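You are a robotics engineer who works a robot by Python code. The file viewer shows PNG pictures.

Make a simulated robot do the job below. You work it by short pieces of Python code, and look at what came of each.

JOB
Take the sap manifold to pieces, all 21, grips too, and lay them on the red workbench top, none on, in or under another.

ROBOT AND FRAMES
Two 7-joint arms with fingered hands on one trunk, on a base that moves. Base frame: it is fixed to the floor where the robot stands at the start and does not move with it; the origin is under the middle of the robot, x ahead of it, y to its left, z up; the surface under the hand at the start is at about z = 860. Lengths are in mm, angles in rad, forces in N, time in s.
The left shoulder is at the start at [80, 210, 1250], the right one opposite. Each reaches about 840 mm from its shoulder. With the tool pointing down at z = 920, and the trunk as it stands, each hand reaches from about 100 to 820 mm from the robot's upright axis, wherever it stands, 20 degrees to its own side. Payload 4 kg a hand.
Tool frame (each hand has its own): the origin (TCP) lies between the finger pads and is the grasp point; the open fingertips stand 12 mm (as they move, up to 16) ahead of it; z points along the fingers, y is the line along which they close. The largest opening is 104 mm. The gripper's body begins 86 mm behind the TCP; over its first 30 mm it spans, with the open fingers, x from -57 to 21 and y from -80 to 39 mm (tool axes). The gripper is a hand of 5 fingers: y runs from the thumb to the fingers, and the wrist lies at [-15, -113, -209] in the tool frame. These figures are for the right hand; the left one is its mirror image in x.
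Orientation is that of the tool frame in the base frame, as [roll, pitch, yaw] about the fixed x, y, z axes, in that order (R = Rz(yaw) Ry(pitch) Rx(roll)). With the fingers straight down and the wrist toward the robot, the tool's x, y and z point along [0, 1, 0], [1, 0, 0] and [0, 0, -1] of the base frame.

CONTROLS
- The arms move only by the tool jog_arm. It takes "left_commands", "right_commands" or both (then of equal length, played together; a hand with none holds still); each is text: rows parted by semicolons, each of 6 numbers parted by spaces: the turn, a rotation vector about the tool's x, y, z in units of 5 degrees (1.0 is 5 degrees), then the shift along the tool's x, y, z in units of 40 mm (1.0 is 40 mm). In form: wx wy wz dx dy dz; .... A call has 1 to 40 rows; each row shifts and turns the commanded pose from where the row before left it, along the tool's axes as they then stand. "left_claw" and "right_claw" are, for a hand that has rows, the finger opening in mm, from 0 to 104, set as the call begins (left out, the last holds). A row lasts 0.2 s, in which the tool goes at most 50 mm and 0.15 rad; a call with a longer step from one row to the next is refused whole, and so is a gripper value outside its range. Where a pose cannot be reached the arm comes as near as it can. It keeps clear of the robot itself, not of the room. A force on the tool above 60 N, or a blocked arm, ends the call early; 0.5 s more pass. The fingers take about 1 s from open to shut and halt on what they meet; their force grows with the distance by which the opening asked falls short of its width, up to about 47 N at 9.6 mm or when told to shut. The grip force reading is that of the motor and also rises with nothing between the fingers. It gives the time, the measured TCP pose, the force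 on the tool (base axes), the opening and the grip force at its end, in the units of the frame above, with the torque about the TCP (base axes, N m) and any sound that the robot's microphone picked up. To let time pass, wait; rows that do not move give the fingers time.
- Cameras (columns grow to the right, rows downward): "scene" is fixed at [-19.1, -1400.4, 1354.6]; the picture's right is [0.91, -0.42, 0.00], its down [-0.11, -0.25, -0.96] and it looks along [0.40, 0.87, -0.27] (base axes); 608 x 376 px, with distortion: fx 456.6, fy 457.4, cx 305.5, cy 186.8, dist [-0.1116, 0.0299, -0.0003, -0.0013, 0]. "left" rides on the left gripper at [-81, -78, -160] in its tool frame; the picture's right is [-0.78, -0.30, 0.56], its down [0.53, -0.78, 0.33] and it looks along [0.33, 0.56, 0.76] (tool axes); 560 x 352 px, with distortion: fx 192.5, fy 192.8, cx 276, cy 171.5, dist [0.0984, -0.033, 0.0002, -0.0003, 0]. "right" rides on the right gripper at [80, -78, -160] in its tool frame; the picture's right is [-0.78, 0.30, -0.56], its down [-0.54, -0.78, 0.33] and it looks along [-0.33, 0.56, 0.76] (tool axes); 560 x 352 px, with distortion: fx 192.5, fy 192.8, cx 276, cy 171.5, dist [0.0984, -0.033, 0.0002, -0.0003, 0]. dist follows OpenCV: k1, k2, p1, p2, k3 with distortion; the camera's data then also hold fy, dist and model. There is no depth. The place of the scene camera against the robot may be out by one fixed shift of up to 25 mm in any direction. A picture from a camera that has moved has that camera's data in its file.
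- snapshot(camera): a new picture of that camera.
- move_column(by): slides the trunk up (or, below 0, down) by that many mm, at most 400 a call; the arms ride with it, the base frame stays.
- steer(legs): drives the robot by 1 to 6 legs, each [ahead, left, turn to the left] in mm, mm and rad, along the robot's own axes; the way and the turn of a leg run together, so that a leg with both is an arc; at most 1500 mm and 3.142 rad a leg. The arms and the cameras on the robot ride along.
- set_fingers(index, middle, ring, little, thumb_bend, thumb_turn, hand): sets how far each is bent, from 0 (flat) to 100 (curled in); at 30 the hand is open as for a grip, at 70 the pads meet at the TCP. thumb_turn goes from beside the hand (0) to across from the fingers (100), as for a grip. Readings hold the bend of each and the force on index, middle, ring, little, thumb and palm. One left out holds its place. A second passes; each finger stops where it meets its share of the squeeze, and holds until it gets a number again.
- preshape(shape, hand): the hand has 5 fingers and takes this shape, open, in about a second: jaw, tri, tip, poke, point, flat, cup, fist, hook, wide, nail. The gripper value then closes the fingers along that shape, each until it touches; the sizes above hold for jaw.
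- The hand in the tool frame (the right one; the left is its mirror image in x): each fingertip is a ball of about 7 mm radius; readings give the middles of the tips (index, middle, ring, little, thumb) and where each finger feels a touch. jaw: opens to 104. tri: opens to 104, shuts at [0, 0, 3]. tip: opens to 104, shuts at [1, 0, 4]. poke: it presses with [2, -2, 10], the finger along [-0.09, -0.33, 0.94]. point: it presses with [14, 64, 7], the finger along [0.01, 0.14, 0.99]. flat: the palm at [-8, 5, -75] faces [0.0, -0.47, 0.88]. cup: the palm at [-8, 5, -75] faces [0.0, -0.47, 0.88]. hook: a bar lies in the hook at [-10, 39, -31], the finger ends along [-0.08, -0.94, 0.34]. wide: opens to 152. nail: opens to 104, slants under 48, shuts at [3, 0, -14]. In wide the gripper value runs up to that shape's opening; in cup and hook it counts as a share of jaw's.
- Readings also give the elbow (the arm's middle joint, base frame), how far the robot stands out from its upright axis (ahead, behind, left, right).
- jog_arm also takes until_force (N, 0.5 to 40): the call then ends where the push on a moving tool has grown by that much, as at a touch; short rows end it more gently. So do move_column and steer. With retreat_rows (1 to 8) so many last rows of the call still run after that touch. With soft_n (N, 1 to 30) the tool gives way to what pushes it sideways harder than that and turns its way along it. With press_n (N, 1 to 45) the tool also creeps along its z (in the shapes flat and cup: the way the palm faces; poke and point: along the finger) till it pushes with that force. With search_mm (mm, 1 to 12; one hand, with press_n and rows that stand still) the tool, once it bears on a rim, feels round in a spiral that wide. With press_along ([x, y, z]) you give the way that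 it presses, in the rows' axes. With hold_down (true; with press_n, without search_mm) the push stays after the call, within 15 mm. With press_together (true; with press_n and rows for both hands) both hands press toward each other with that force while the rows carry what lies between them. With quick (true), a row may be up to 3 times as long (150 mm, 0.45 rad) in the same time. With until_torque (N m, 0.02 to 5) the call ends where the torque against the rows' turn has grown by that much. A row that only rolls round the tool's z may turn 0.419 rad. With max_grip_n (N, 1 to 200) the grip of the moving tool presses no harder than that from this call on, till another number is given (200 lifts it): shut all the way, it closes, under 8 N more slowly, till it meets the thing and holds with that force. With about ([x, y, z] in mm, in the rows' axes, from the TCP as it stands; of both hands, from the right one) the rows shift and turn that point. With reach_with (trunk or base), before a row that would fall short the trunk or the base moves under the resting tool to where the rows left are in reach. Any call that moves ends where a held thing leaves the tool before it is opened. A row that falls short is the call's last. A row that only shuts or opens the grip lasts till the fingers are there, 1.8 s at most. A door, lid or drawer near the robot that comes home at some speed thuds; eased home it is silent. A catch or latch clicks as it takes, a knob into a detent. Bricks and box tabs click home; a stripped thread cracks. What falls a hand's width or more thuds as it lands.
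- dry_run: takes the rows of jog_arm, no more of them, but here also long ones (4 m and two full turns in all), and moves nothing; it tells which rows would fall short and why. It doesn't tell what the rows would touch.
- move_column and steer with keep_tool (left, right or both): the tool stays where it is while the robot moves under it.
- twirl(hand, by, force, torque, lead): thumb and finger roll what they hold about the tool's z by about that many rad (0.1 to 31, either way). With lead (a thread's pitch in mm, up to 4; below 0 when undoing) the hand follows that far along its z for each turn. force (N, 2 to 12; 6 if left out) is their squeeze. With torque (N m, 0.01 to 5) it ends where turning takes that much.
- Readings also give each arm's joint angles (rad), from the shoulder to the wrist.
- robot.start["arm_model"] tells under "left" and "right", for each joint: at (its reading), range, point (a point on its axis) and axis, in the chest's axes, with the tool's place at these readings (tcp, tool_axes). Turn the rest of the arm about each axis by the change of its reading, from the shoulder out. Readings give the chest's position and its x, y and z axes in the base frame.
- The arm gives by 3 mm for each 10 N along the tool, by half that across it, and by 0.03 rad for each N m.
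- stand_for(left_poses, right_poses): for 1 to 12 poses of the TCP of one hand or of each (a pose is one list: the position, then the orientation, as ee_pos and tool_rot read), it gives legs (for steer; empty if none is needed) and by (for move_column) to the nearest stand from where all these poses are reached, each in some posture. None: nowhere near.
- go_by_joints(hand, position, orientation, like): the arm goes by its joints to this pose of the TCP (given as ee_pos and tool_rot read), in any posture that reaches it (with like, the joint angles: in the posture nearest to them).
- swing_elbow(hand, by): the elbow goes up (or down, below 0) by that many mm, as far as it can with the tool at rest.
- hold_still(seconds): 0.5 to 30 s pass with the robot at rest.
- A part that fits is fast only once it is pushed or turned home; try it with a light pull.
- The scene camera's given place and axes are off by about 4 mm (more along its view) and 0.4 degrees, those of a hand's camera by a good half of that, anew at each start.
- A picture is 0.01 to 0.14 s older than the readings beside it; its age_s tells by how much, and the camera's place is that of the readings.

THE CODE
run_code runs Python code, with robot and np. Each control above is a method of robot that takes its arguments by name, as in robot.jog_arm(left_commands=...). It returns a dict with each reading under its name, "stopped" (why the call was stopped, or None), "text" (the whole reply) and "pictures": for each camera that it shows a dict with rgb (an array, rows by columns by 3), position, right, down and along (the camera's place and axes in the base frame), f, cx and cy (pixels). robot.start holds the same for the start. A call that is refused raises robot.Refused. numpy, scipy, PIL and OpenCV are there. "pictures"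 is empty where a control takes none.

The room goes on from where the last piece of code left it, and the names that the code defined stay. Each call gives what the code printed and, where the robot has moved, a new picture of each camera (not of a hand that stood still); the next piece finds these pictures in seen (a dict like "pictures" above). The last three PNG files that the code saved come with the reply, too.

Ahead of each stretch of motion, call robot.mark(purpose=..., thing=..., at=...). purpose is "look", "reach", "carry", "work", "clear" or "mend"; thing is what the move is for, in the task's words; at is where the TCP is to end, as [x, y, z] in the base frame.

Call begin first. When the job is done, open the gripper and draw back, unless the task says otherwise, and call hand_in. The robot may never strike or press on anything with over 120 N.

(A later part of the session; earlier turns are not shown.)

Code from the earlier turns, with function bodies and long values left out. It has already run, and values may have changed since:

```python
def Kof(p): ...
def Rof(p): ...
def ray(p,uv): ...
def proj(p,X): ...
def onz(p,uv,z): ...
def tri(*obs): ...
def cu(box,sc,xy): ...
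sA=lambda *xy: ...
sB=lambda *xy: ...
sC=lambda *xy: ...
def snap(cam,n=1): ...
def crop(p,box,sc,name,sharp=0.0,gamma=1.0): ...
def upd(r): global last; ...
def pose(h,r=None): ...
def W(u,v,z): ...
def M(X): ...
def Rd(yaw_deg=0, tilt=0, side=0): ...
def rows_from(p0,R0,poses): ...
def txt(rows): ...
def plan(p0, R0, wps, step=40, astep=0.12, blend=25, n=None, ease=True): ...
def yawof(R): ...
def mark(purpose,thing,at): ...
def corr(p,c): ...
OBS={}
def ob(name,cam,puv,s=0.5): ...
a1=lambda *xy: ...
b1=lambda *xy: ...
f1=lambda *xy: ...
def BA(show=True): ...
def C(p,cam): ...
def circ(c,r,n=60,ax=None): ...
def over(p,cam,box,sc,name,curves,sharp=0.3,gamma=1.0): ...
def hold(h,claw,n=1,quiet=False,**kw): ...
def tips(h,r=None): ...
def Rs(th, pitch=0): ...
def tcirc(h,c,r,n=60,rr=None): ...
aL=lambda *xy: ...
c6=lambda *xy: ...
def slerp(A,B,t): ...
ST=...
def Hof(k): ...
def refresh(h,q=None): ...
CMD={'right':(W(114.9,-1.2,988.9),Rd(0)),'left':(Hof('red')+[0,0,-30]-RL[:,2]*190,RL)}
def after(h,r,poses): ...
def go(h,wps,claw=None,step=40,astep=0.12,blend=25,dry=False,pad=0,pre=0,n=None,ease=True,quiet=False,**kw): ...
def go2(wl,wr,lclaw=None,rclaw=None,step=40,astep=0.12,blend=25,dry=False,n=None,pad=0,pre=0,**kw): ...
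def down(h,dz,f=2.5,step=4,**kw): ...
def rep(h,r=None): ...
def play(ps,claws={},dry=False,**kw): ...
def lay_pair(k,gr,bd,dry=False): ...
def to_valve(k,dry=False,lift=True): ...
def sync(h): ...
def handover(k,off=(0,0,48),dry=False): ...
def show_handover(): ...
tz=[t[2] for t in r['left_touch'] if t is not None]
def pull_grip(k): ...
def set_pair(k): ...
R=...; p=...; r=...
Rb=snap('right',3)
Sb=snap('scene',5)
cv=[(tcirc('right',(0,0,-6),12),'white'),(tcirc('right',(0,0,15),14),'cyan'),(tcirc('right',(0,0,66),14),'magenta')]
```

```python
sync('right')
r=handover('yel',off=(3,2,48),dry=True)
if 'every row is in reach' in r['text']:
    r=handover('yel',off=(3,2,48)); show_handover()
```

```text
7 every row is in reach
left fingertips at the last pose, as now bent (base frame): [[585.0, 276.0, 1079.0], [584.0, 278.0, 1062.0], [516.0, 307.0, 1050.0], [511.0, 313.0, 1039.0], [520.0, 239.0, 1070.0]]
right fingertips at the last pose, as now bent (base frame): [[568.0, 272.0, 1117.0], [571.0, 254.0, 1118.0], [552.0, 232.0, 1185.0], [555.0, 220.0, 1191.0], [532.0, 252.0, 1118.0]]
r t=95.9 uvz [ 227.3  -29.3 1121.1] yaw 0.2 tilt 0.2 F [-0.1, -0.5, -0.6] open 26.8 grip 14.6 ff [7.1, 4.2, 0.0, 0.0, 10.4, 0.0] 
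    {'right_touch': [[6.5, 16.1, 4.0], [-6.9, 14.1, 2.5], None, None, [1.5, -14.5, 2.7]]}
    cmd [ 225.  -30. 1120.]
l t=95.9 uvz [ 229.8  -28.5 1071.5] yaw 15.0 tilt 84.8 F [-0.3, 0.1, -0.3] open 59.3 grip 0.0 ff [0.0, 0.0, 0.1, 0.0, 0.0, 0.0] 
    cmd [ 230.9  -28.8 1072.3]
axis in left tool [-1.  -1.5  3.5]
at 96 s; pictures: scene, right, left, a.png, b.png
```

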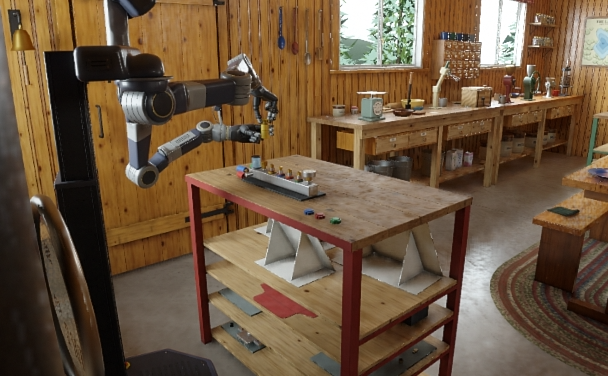

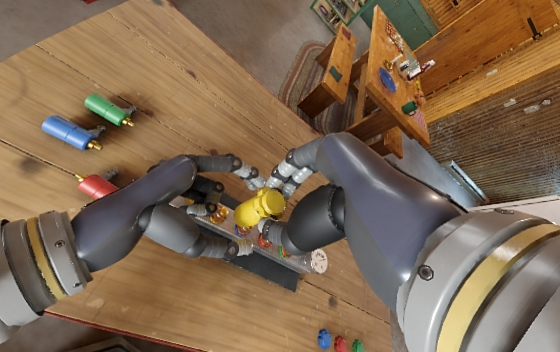

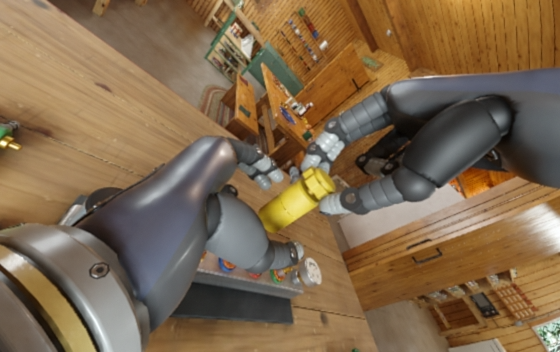

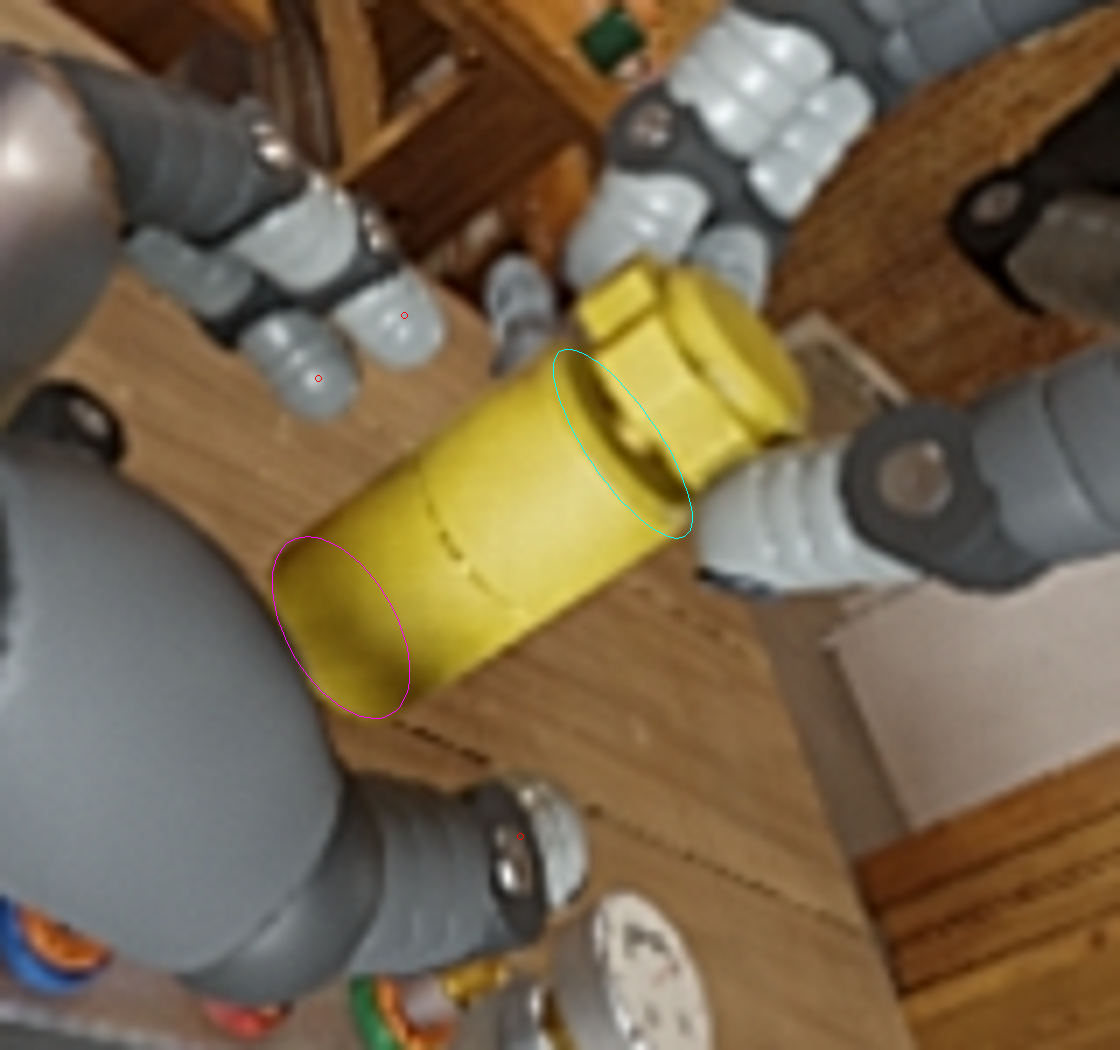

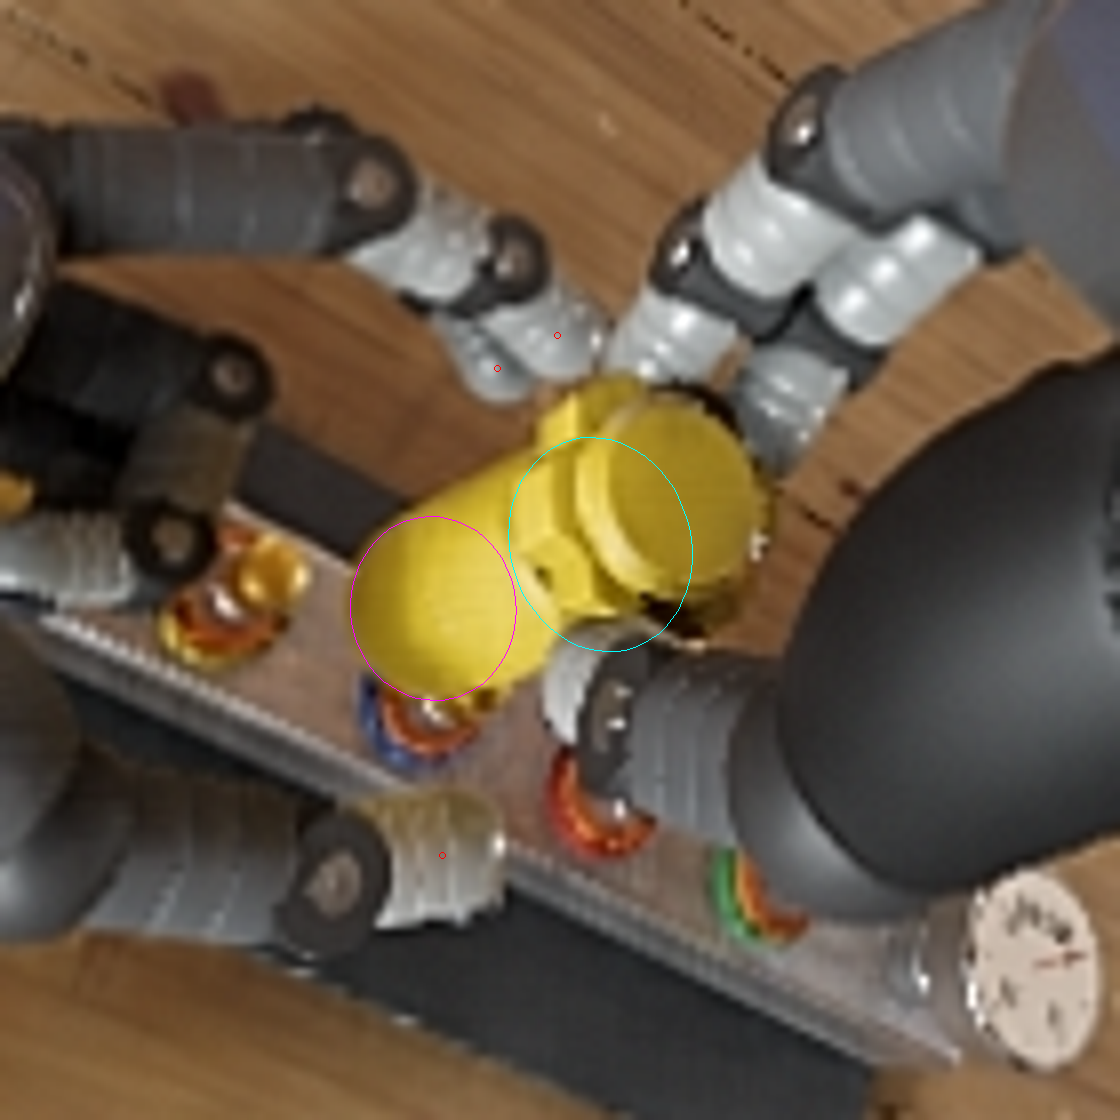

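```python
r=hold('left',17,n=4,max_grip_n=22); rep('right')
tz=[t[2] for t in r['left_touch'] if t is not None]; print(tz,r['left_fingertips'])
if len(tz)==3 and 2.0<np.mean(tz)<6.5: pull_grip('yellow')
```

```text
l t=98.0 uvz [ 230.   -28.5 1071.3] yaw 15.0 tilt 84.8 F [-0.09, -0.26, 0.09] open 20.6 grip 19.4 ff [10.3, 8.2, 0.0, 0.0, 18.6, 0.0] 
    {'left_touch': [[-9.0, 12.7, 3.6], [9.0, 12.3, 3.9], None, None, [-0.4, -13.6, 1.6]]}
r t=98.0 uvz [ 227.4  -29.2 1120.8] yaw 0.0 tilt 0.2 F [-0.3, 0.3, 0.4] open 25.9 grip 14.0 ff [7.8, 4.0, 0.0, 0.0, 10.6, 0.0] 
[3.6, 3.9, 1.6] [[-9.0, 17.5, 4.0], [9.6, 18.1, 2.9], [25.4, -6.1, -64.1], [36.4, -5.3, -70.6], [0.2, -19.0, 1.8]]
r t=99.9 uvz [ 226.   -30.1 1145.6] yaw 0.1 tilt 0.2 F [-0.1, -0.1, 0.1] open 26.6 grip 14.0 ff [8.2, 5.2, 0.1, 0.0, 11.4, 0.1] 
    {'right_touch': [[7.0, 16.3, 3.1], [-6.0, 13.7, 3.6], None, None, [1.3, -15.1, 3.3]], 'heard': 'pop'}
    cmd [ 225.  -30. 1144.]
[[8.2, 20.9, 4.4], [-7.4, 19.3, 3.2], [-25.3, -4.2, -65.7], [-36.9, -5.0, -71.2], [0.5, -20.0, 1.7]]
l t=99.9 uvz [ 229.9  -28.5 1071.6] yaw 15.0 tilt 85.0 F [0.3, 0.0, 0.1] open 20.5 grip 18.5 ff [8.6, 8.2, 0.0, 0.0, 16.7, 0.0] 
[[-9.0, 17.5, 4.0], [8.4, 16.7, 4.0], [25.2, -3.7, -65.9], [36.3, -6.7, -71.0], [1.6, -20.3, 2.6]] [[-8.4, 12.2, 3.5], [9.3, 12.1, 4.0], None, None, [0.1, -15.4, 1.2]]
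at 100 s; pictures: scene, right, left, a.png, b.png
```

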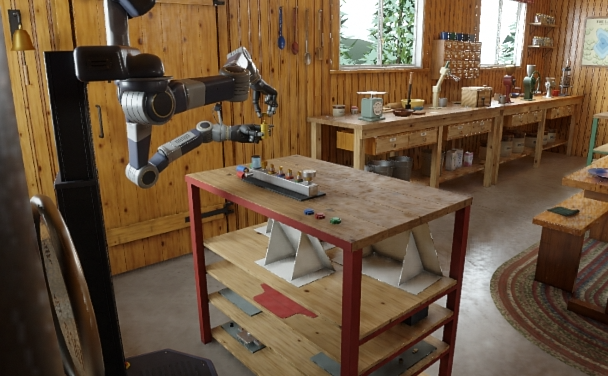

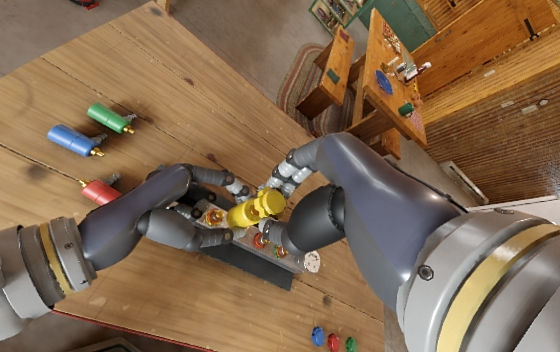

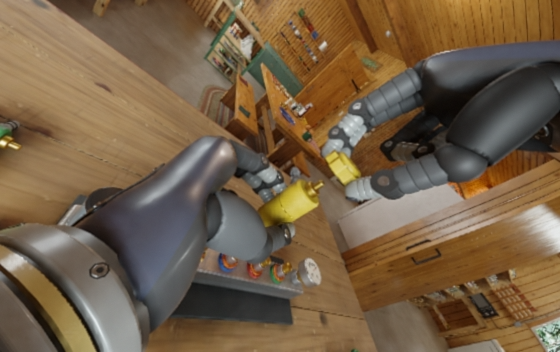

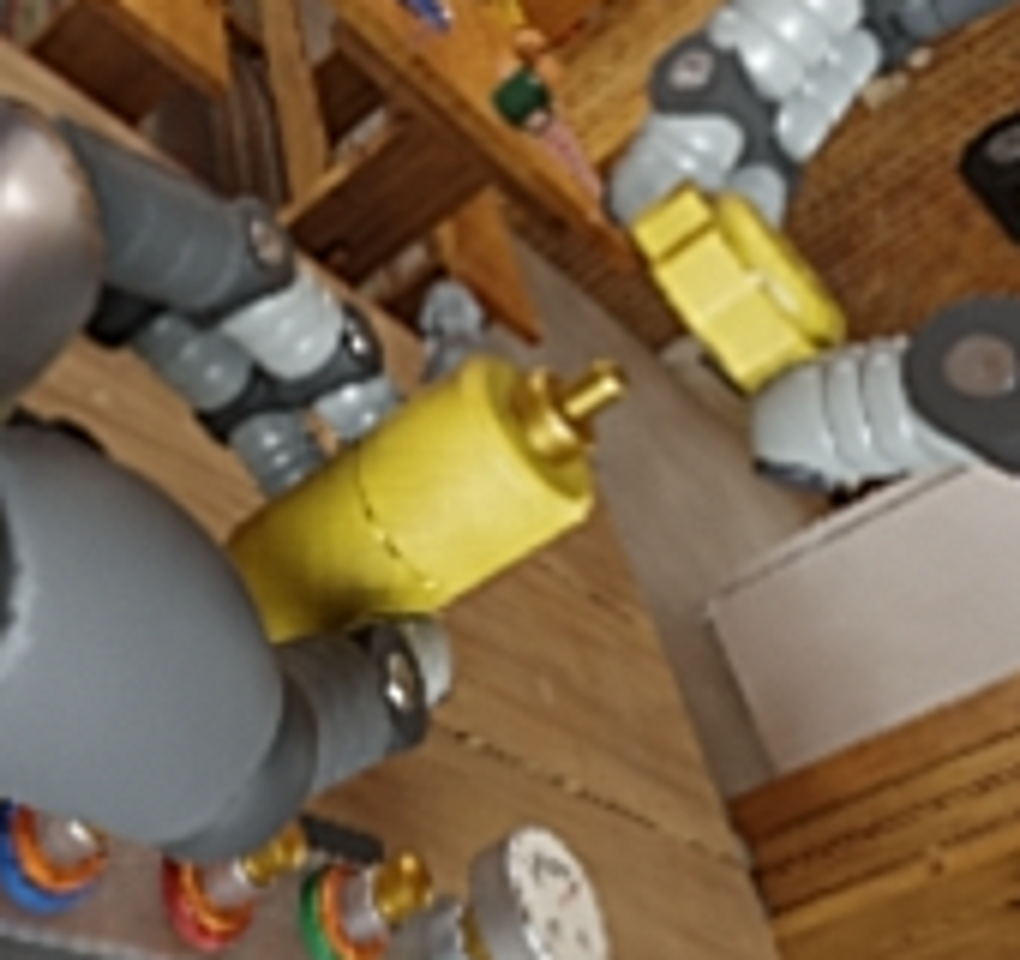

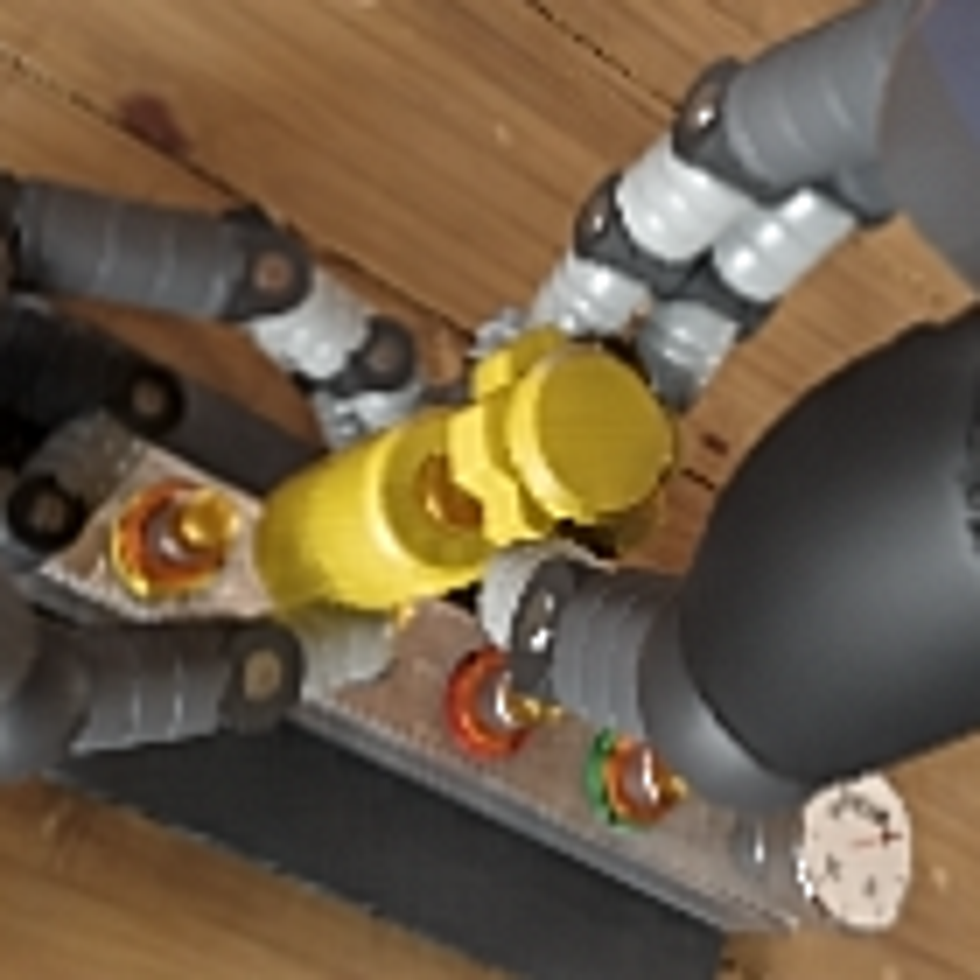

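```python
RB=Rd(0,-1,5)
r=lay_pair('yellow',(-90,-116),(505,-125),True)
if 'every row is in reach' in r['text']:
    r=lay_pair('yellow',(-90,-116),(505,-125))
    if not r['stopped'] and set_pair('yellow'):
        sync('left'); sync('right')
        pl,Rl=CMD['left']; pr,Rr=CMD['right']
        wl=[(pl+[0,0,75],Rl),(W(430,-70,1005),Rd(0)),(W(*ST['bowl'],1000),Rd(0))]
        wr=[(pr+[0,0,75],Rr),(W(-50,-65,1000),Rd(0)),(W(*ST['gauge'],995),Rd(0))]
        r=go2(wl,wr,dry=True)
        if 'every row is in reach' in r['text']:
            mark('reach','gauge and strainer bowl',W(*ST['gauge'],995))
            r=go2(wl,wr,lclaw=62,rclaw=68,pre=1)
            Rg=snap('right',4); Lg=snap('left',4); refresh('right',Rg); refresh('left',Lg)
            crop(Rg,(20,60,320,290),4.6,'a.png',.3); crop(Lg,(240,60,560,290),4.4,'b.png',1.0)
```

```text
17 every row is in reach
left fingertips at the last pose, as now bent (base frame): [[402.0, 495.0, 884.0], [397.0, 513.0, 885.0], [373.0, 516.0, 956.0], [368.0, 526.0, 961.0], [364.0, 495.0, 885.0]]
right fingertips at the last pose, as now bent (base frame): [[572.0, -55.0, 881.0], [574.0, -71.0, 882.0], [556.0, -94.0, 951.0], [559.0, -106.0, 956.0], [534.0, -74.0, 883.0]]
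l t=103.8 uvz [ 504.6 -125.6  888.5] yaw 0.3 tilt 5.2 F [0.6, -0.3, -0.3] open 20.0 grip 16.2 ff [8.0, 6.8, 0.1, 0.0, 14.9, 0.0] 
    {'left_touch': [[-8.6, 11.6, 4.0], [8.2, 12.8, 4.5], None, None, [0.8, -15.0, 2.4]]}
    cmd [ 505. -125.  890.]
r t=103.8 uvz [ -89.6 -116.2  885.1] yaw 0.1 tilt 0.2 F [0.9, -0.7, -1.4] open 26.8 grip 14.4 ff [7.7, 4.1, 0.1, 0.0, 11.0, 0.1] 
    {'right_touch': [[6.8, 15.3, 3.9], [-6.9, 14.3, 3.4], None, None, [2.2, -14.8, 3.0]]}
    cmd [ -90. -116.  885.]
l t=105.5 uvz [ 503.3 -126.1  876. ] yaw 0.4 tilt 5.1 F [0.2, -0.1, 1.0] open 20.6 grip 16.5 ff [8.2, 7.4, 0.0, 0.0, 15.4, 0.1] STOP: stopped in row 6 (left hand): the force on the tool changed by as much as was asked; the commanded pose now li
    {'left_touch': [[-7.8, 12.6, 4.9], [7.8, 11.9, 3.8], None, None, [1.5, -14.8, 2.5]]}
    cmd [ 505. -125.  876.]
[[ 495.6 -109.   871.3]
 [ 512.  -109.9  872.7]
 [ 503.7 -146.3  872.7]]
r t=107.3 uvz [ -89.5 -115.6  874. ] yaw 0.1 tilt 0.2 F [-0.1, -0.7, -0.3] open 26.2 grip 16.6 ff [8.7, 5.5, 0.1, 0.1, 12.7, 0.0] STOP: stopped in row 6 (right hand): the force on the tool changed by as much as was asked; the commanded pose now l
    {'right_touch': [[6.7, 15.9, 3.2], [-7.3, 13.9, 2.5], None, None, [0.9, -15.4, 3.4]]}
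    cmd [ -90. -116.  874.]
[[ -81.7  -95.4  869.8]
 [ -98.2  -97.6  870.9]
 [ -90.3 -135.4  871.5]]
l t=109.5 uvz [ 503.4 -126.3  876. ] yaw 0.3 tilt 5.2 F [0.17, -0.06, 0.18] open 39.9 grip 0.0 ff [0.0, 0.0, 0.0, 0.0, 0.1, 0.1] 
    cmd [ 505. -125.  876.]
r t=109.5 uvz [ -90.1 -114.8  871.9] yaw 0.2 tilt 0.2 F [0.06, -0.31, 0.36] open 43.8 grip 0.0 ff [0.0, 1.2, 0.0, 0.0, 0.0, 0.1] 
    {'right_touch': [None, [-13.0, 26.9, 11.8], None, None, None]}
    cmd [ -90. -116.  874.]
9 every row is in reach
left fingertips at the last pose, as now bent (base frame): [[575.0, 372.0, 995.0], [571.0, 388.0, 995.0], [533.0, 394.0, 1054.0], [529.0, 405.0, 1061.0], [520.0, 365.0, 996.0]]
right fingertips at the last pose, as now bent (base frame): [[666.0, 67.0, 991.0], [670.0, 50.0, 991.0], [641.0, 25.0, 1051.0], [643.0, 14.0, 1057.0], [612.0, 43.0, 992.0]]
l t=113.0 uvz [339.4  -0.9 999. ] yaw 0.2 tilt 0.2 F [-0.3, 1.2, -0.8] open 60.4 grip 0.0 ff [0.1, 0.1, 0.1, 0.1, 0.1, 0.0] 
    cmd [ 337.    -2.2 1000. ]
r t=113.0 uvz [  3.    1.4 994.1] yaw 0.0 tilt 0.1 F [-0.1, 0.4, -0.5] open 67.5 grip 0.1 ff [0.0, 0.1, 0.0, 0.1, 0.0, 0.1] 
    cmd [  1.    0.8 995. ]
at 113 s; pictures: scene, right, left, a.png, b.png
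```

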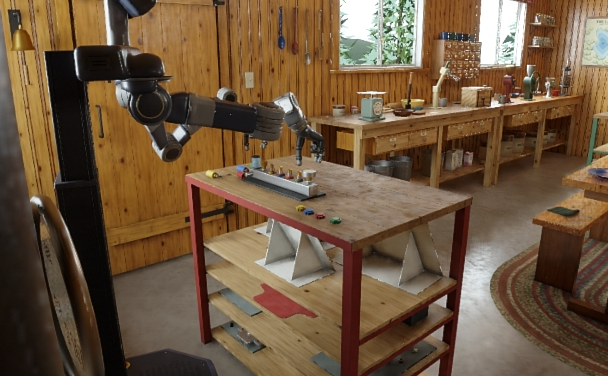

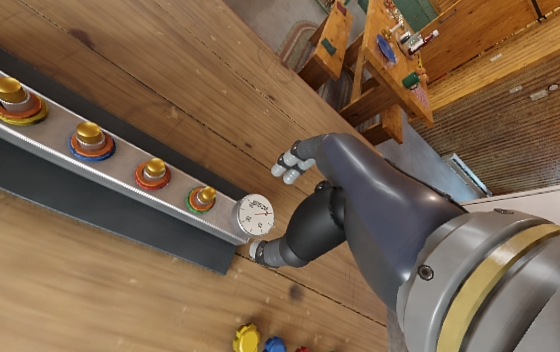

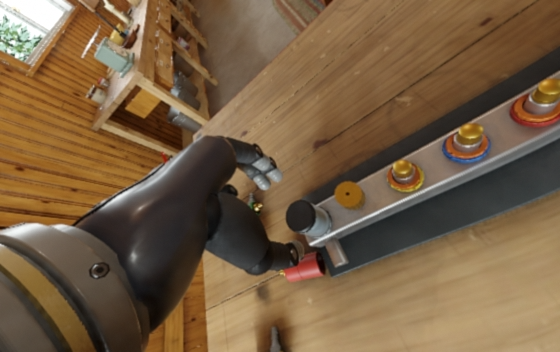

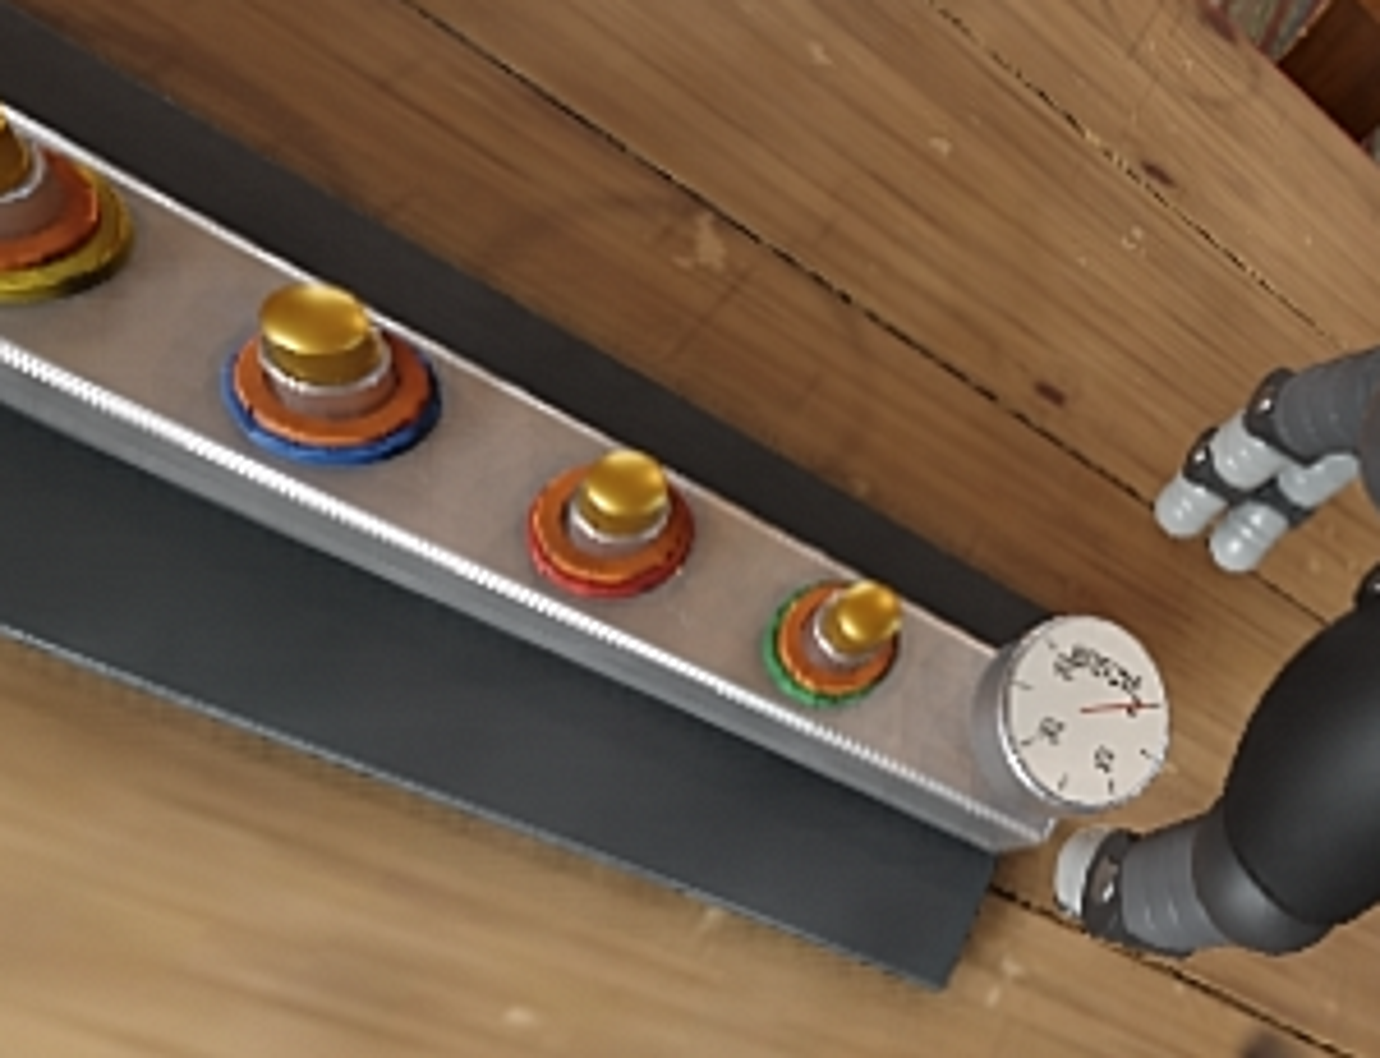

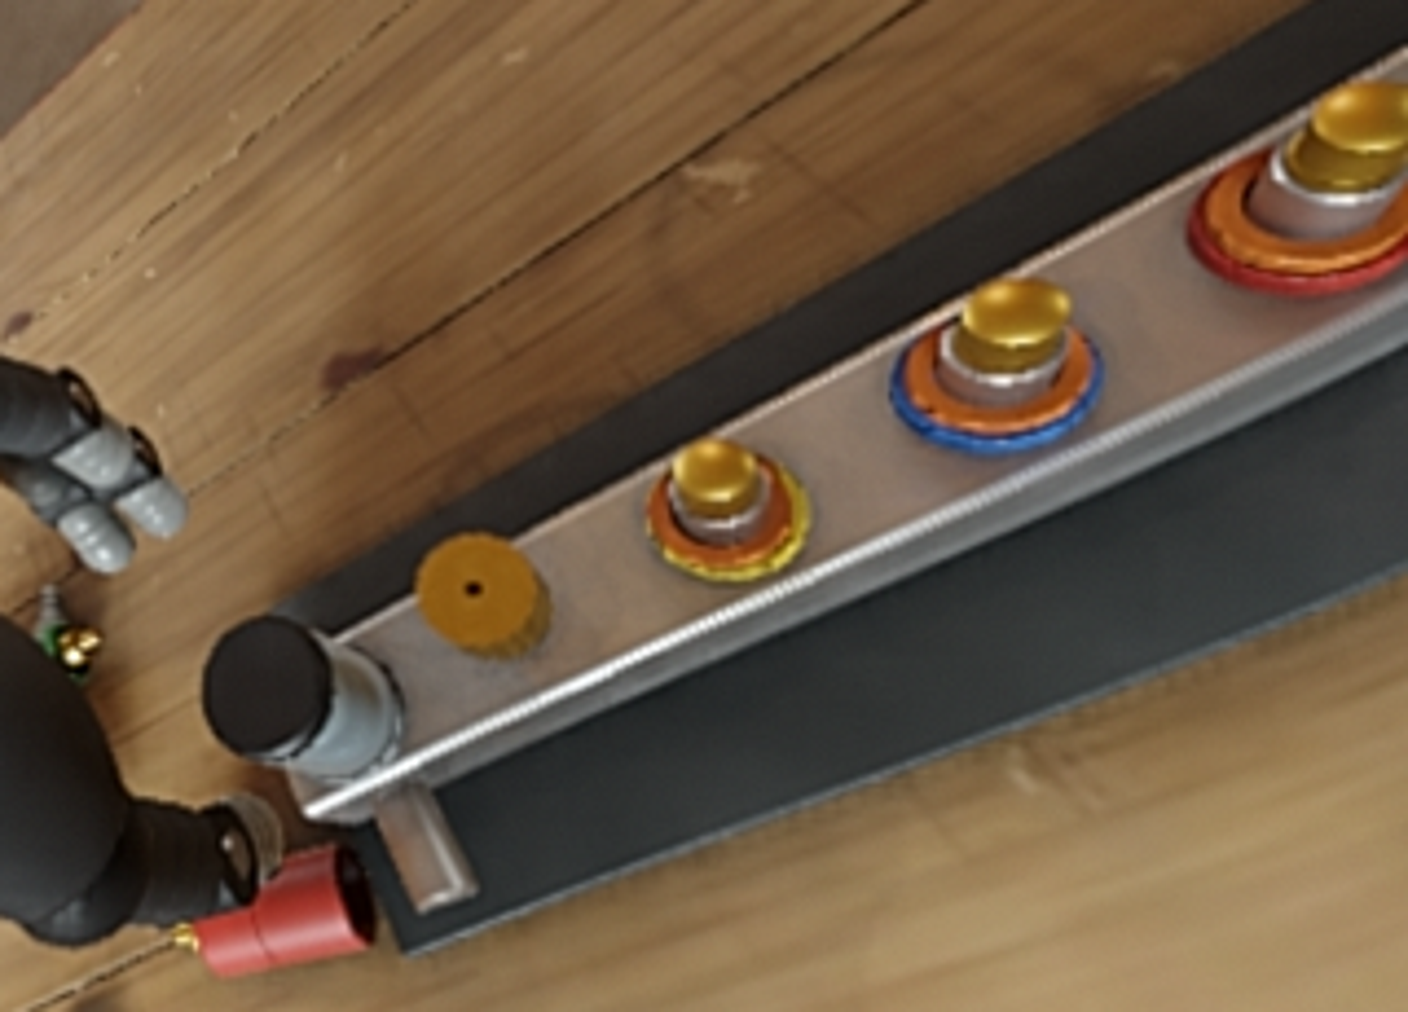

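```python
ga=lambda *xy:(Rg,cu((20,60),4.6,xy)); gb=lambda *xy:(Lg,cu((240,60),4.4,xy))
ob('gauge2','right',ga(1087,713),.4); ob('gauge2','right',sB(1095,423)); ob('gauge2','left',sC(785,135)); ob('gauge2','scene',sA(803,372),.7)
OBS.pop('gauge',None)
ob('knurl','left',gb(474,588),.3); ob('bowl','left',gb(268,686),.4); ob('k1','left',gb(352,368),.8); ob('k2','right',ga(1049,392)); ob('k3','right',ga(1158,175)); ob('plateNR','right',ga(943,990),.6); ob('plateNL','left',gb(408,955),.6)
ob('pb','right',ga(316,318),.5); ob('pb','left',gb(1019,311),.5); ob('pr','right',ga(626,481),.5); ob('pr','left',gb(1365,116),.6)
PT=BA()
cv=[]
for k in('green','red','blue','yel'):
    u,v=ST[k]
    cv+=[(circ(W(u,v,911),16),'white'),(circ(W(u,v,915),13.5),'black'),(circ(W(u,v,931),8),'cyan'),(circ(W(u,v,945),6.3),'red')]
u,v=ST['gauge']; cv+=[(circ(W(u,v,957),22),'cyan'),(circ(W(u,v,941),22),'magenta')]
u,v=ST['bowl']; cv+=[(circ(W(u,v,959),17),'cyan'),(circ(W(u,v,912),18),'magenta')]
u,v=ST['knurl']; cv+=[(circ(W(u,v,946),14),'cyan'),(circ(W(u,v,922),14),'magenta')]
over(Rg,'right',(60,110,290,250),6,'a.png',cv); over(Lg,'left',(275,105,505,260),6,'b.png',cv,1.0)
Sg=snap('scene',6); over(Sg,'scene',(240,150,330,200),15,'c.png',cv,0.8)
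```

```text
right [0.84, 2.4, 0.76, -0.03, -0.13, 0.19]
left [1.49, -1.76, 2.98, -0.29, -0.1, -0.34]
scene [-7.98, 2.9, -5.33, -0.05, -0.18, 0.01]
green [ 57.6   0.6 991.7] [0.4, 0.5, 0.8, 1.1]
red [113.   -0.4 991.6] [0.4, 0.3, 1.0, 0.4, 0.5]
blue [168.9  -0.4 991.6] [0.1, 0.2, 0.5, 0.1]
yel [224.   -1.8 994.3] [0.8, 0.4, 0.6, 0.1]
knurl [281.9   0.1 944.4] [0.2, 0.2, 0.2, 0.1, 0.3, 0.2]
plateNR [-26.  -58.  864.9] [0.1, 0.1, 0.7, 0.9, 0.7]
barNRtop [-22.5 -17.5 906.2] [0.4, 0.5, 0.3]
plateFL [365.8  60.  862.7] [0.3, 0.4]
bowl [337.7  -1.6 956.6] [0.5, 0.2, 0.5, 0.2]
plateNL [364.  -60.6 862. ] [0.3, 0.6, 0.8, 0.5]
k1 [289.9 137.2 859.5] [0.8, 0.7, 0.2, 1.7, 0.5]
k2 [ 28.9 150.  860.3] [0.2, 0.1, 0.1, 0.4]
k3 [ 32.7 303.3 859.7] [0.5, 0.1, 0.3]
gauge2 [  1.   -0.3 956.2] [0.2, 0.2, 0.2, 0.6]
pb [169.4  -0.4 943.5] [0.2, 0.2]
pr [114.    0.9 942.5] [0.3, 0.3]
[array([ 0.1, -0.5]), array([ 0.3, -0.6]), array([-0.1, -0.3]), array([ 0.6, -0.1]), array([-0.4,  0.7])]
at 113 s; pictures: a.png, b.png, c.png
```

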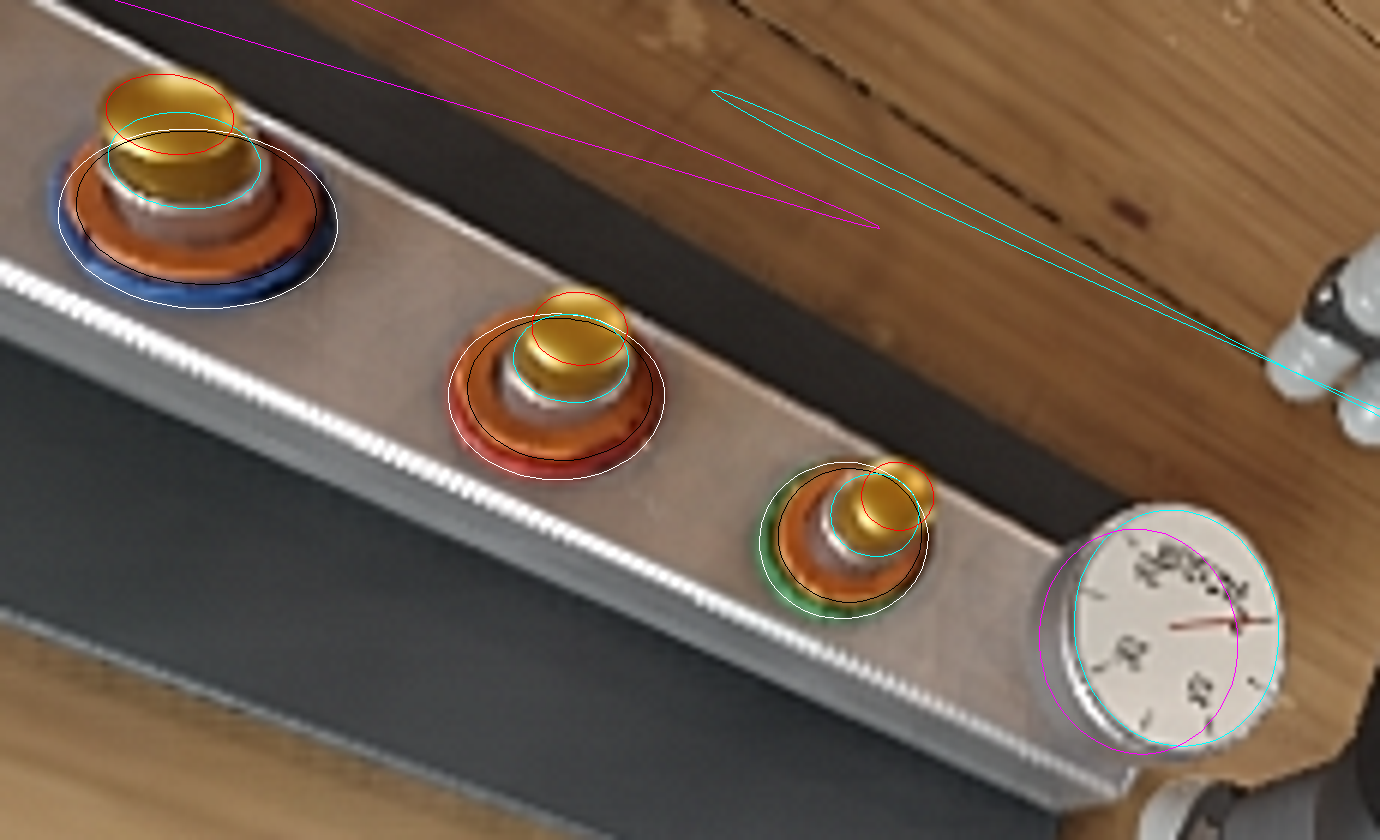

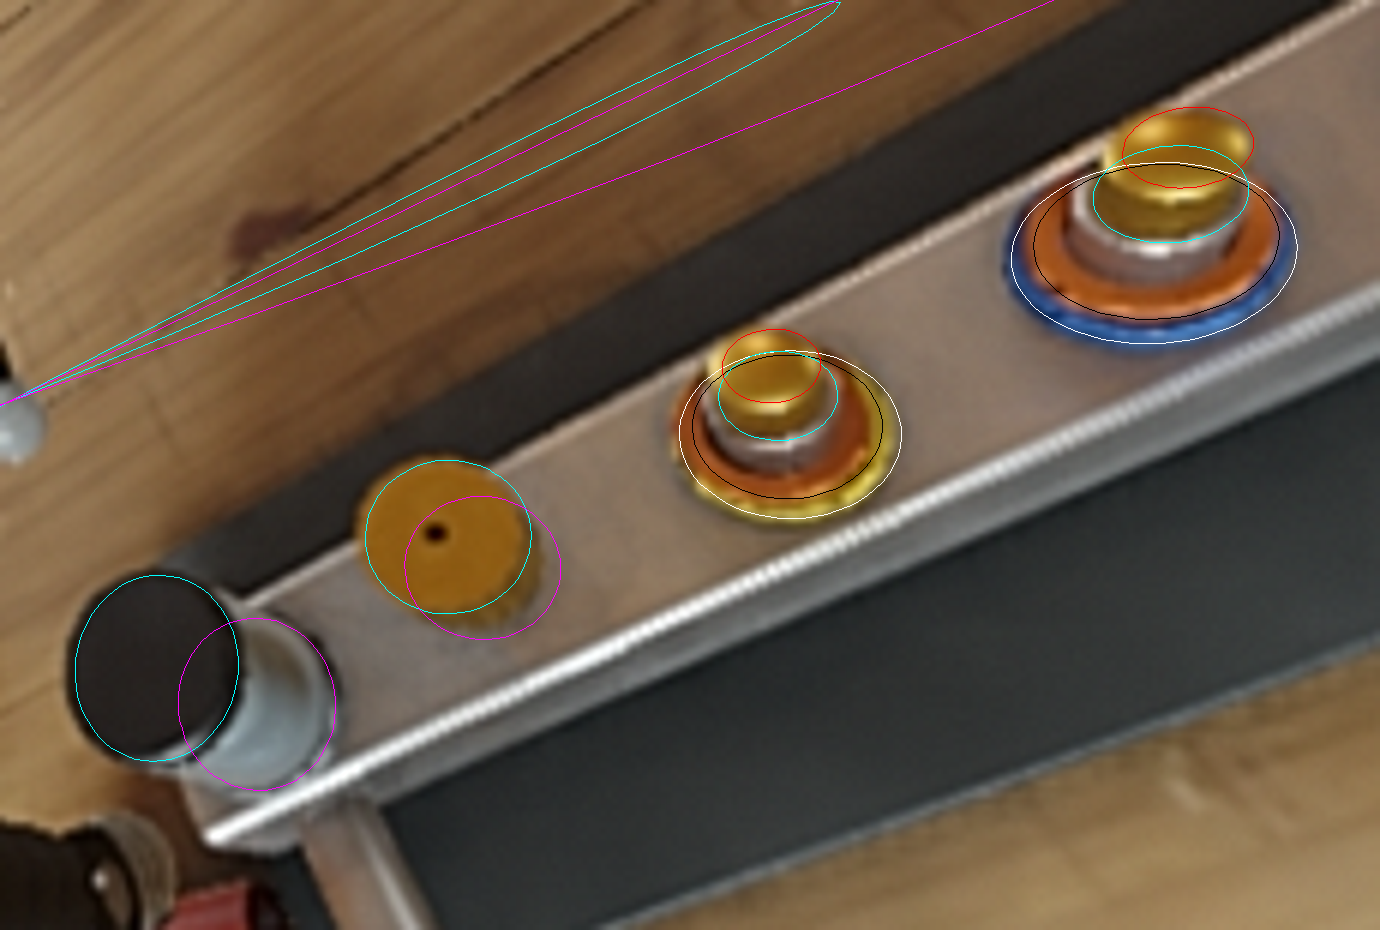

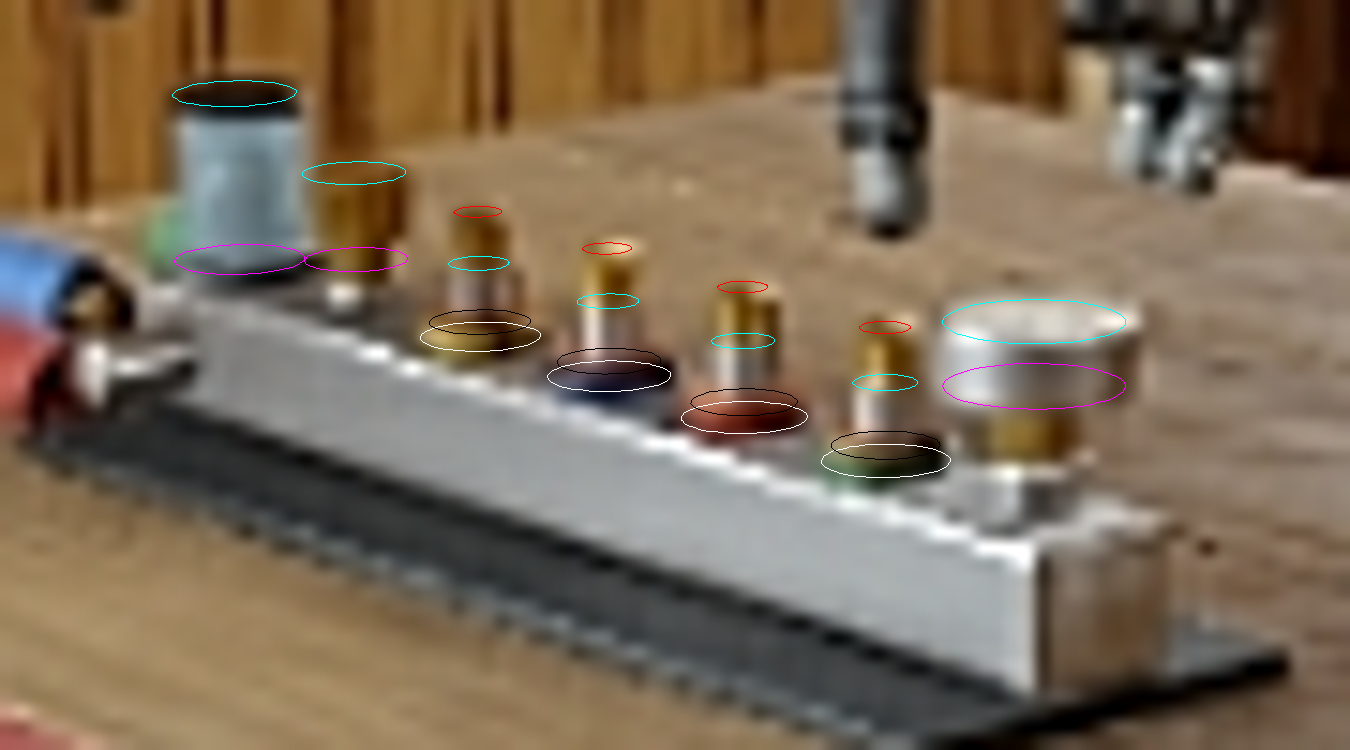

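```python
ST={'gauge':(1.3,0),'green':(57.5,0),'red':(113.7,0),'blue':(169.7,-.3),'yel':(225.8,-.5),'knurl':(282,-.3),'bowl':(338,-.8)}
for h in('left','right'):
    p,R=refresh(h); CMD[h]=((p+CMD[h][0])/2+(p-CMD[h][0])*.25,R); print(M(p))
mark('reach','gauge and strainer bowl',W(*ST['gauge'],950))
r=go2([(W(ST['bowl'][0]+.5,ST['bowl'][1],946),Rd(0))],[(W(ST['gauge'][0]-.5,ST['gauge'][1],950),Rd(0))],step=22)
Rh=snap('right',3); Lh=snap('left',3); refresh('right',Rh); refresh('left',Lh)
over(Rh,'right',(190,140,330,280),7,'a.png',[(tcirc('right',(0.5,0,-6),24),'cyan')]); over(Lh,'left',(220,130,380,280),7,'b.png',[(tcirc('left',(-.5,0,-12),18),'cyan')],1.0)
```

```text
[339.3  -0.5 999.4]
[  4.1   1.6 995.3]
l t=114.6 uvz [337.7  -1.3 945.7] yaw 0.2 tilt 0.1 F [-0.8, -0.7, -0.1] open 60.4 grip 0.0 ff [0.0, 0.0, 0.0, 0.0, 0.1, 0.0] 
    cmd [338.5  -0.8 946. ]
r t=114.6 uvz [  1.1   0.1 948. ] yaw 0.0 tilt 0.1 F [-0.2, 0.1, 0.4] open 67.5 grip 0.0 ff [0.0, 0.0, 0.0, 0.0, 0.1, 0.0] 
    cmd [  0.8   0.  950. ]
at 115 s; pictures: scene, right, left, a.png, b.png
```

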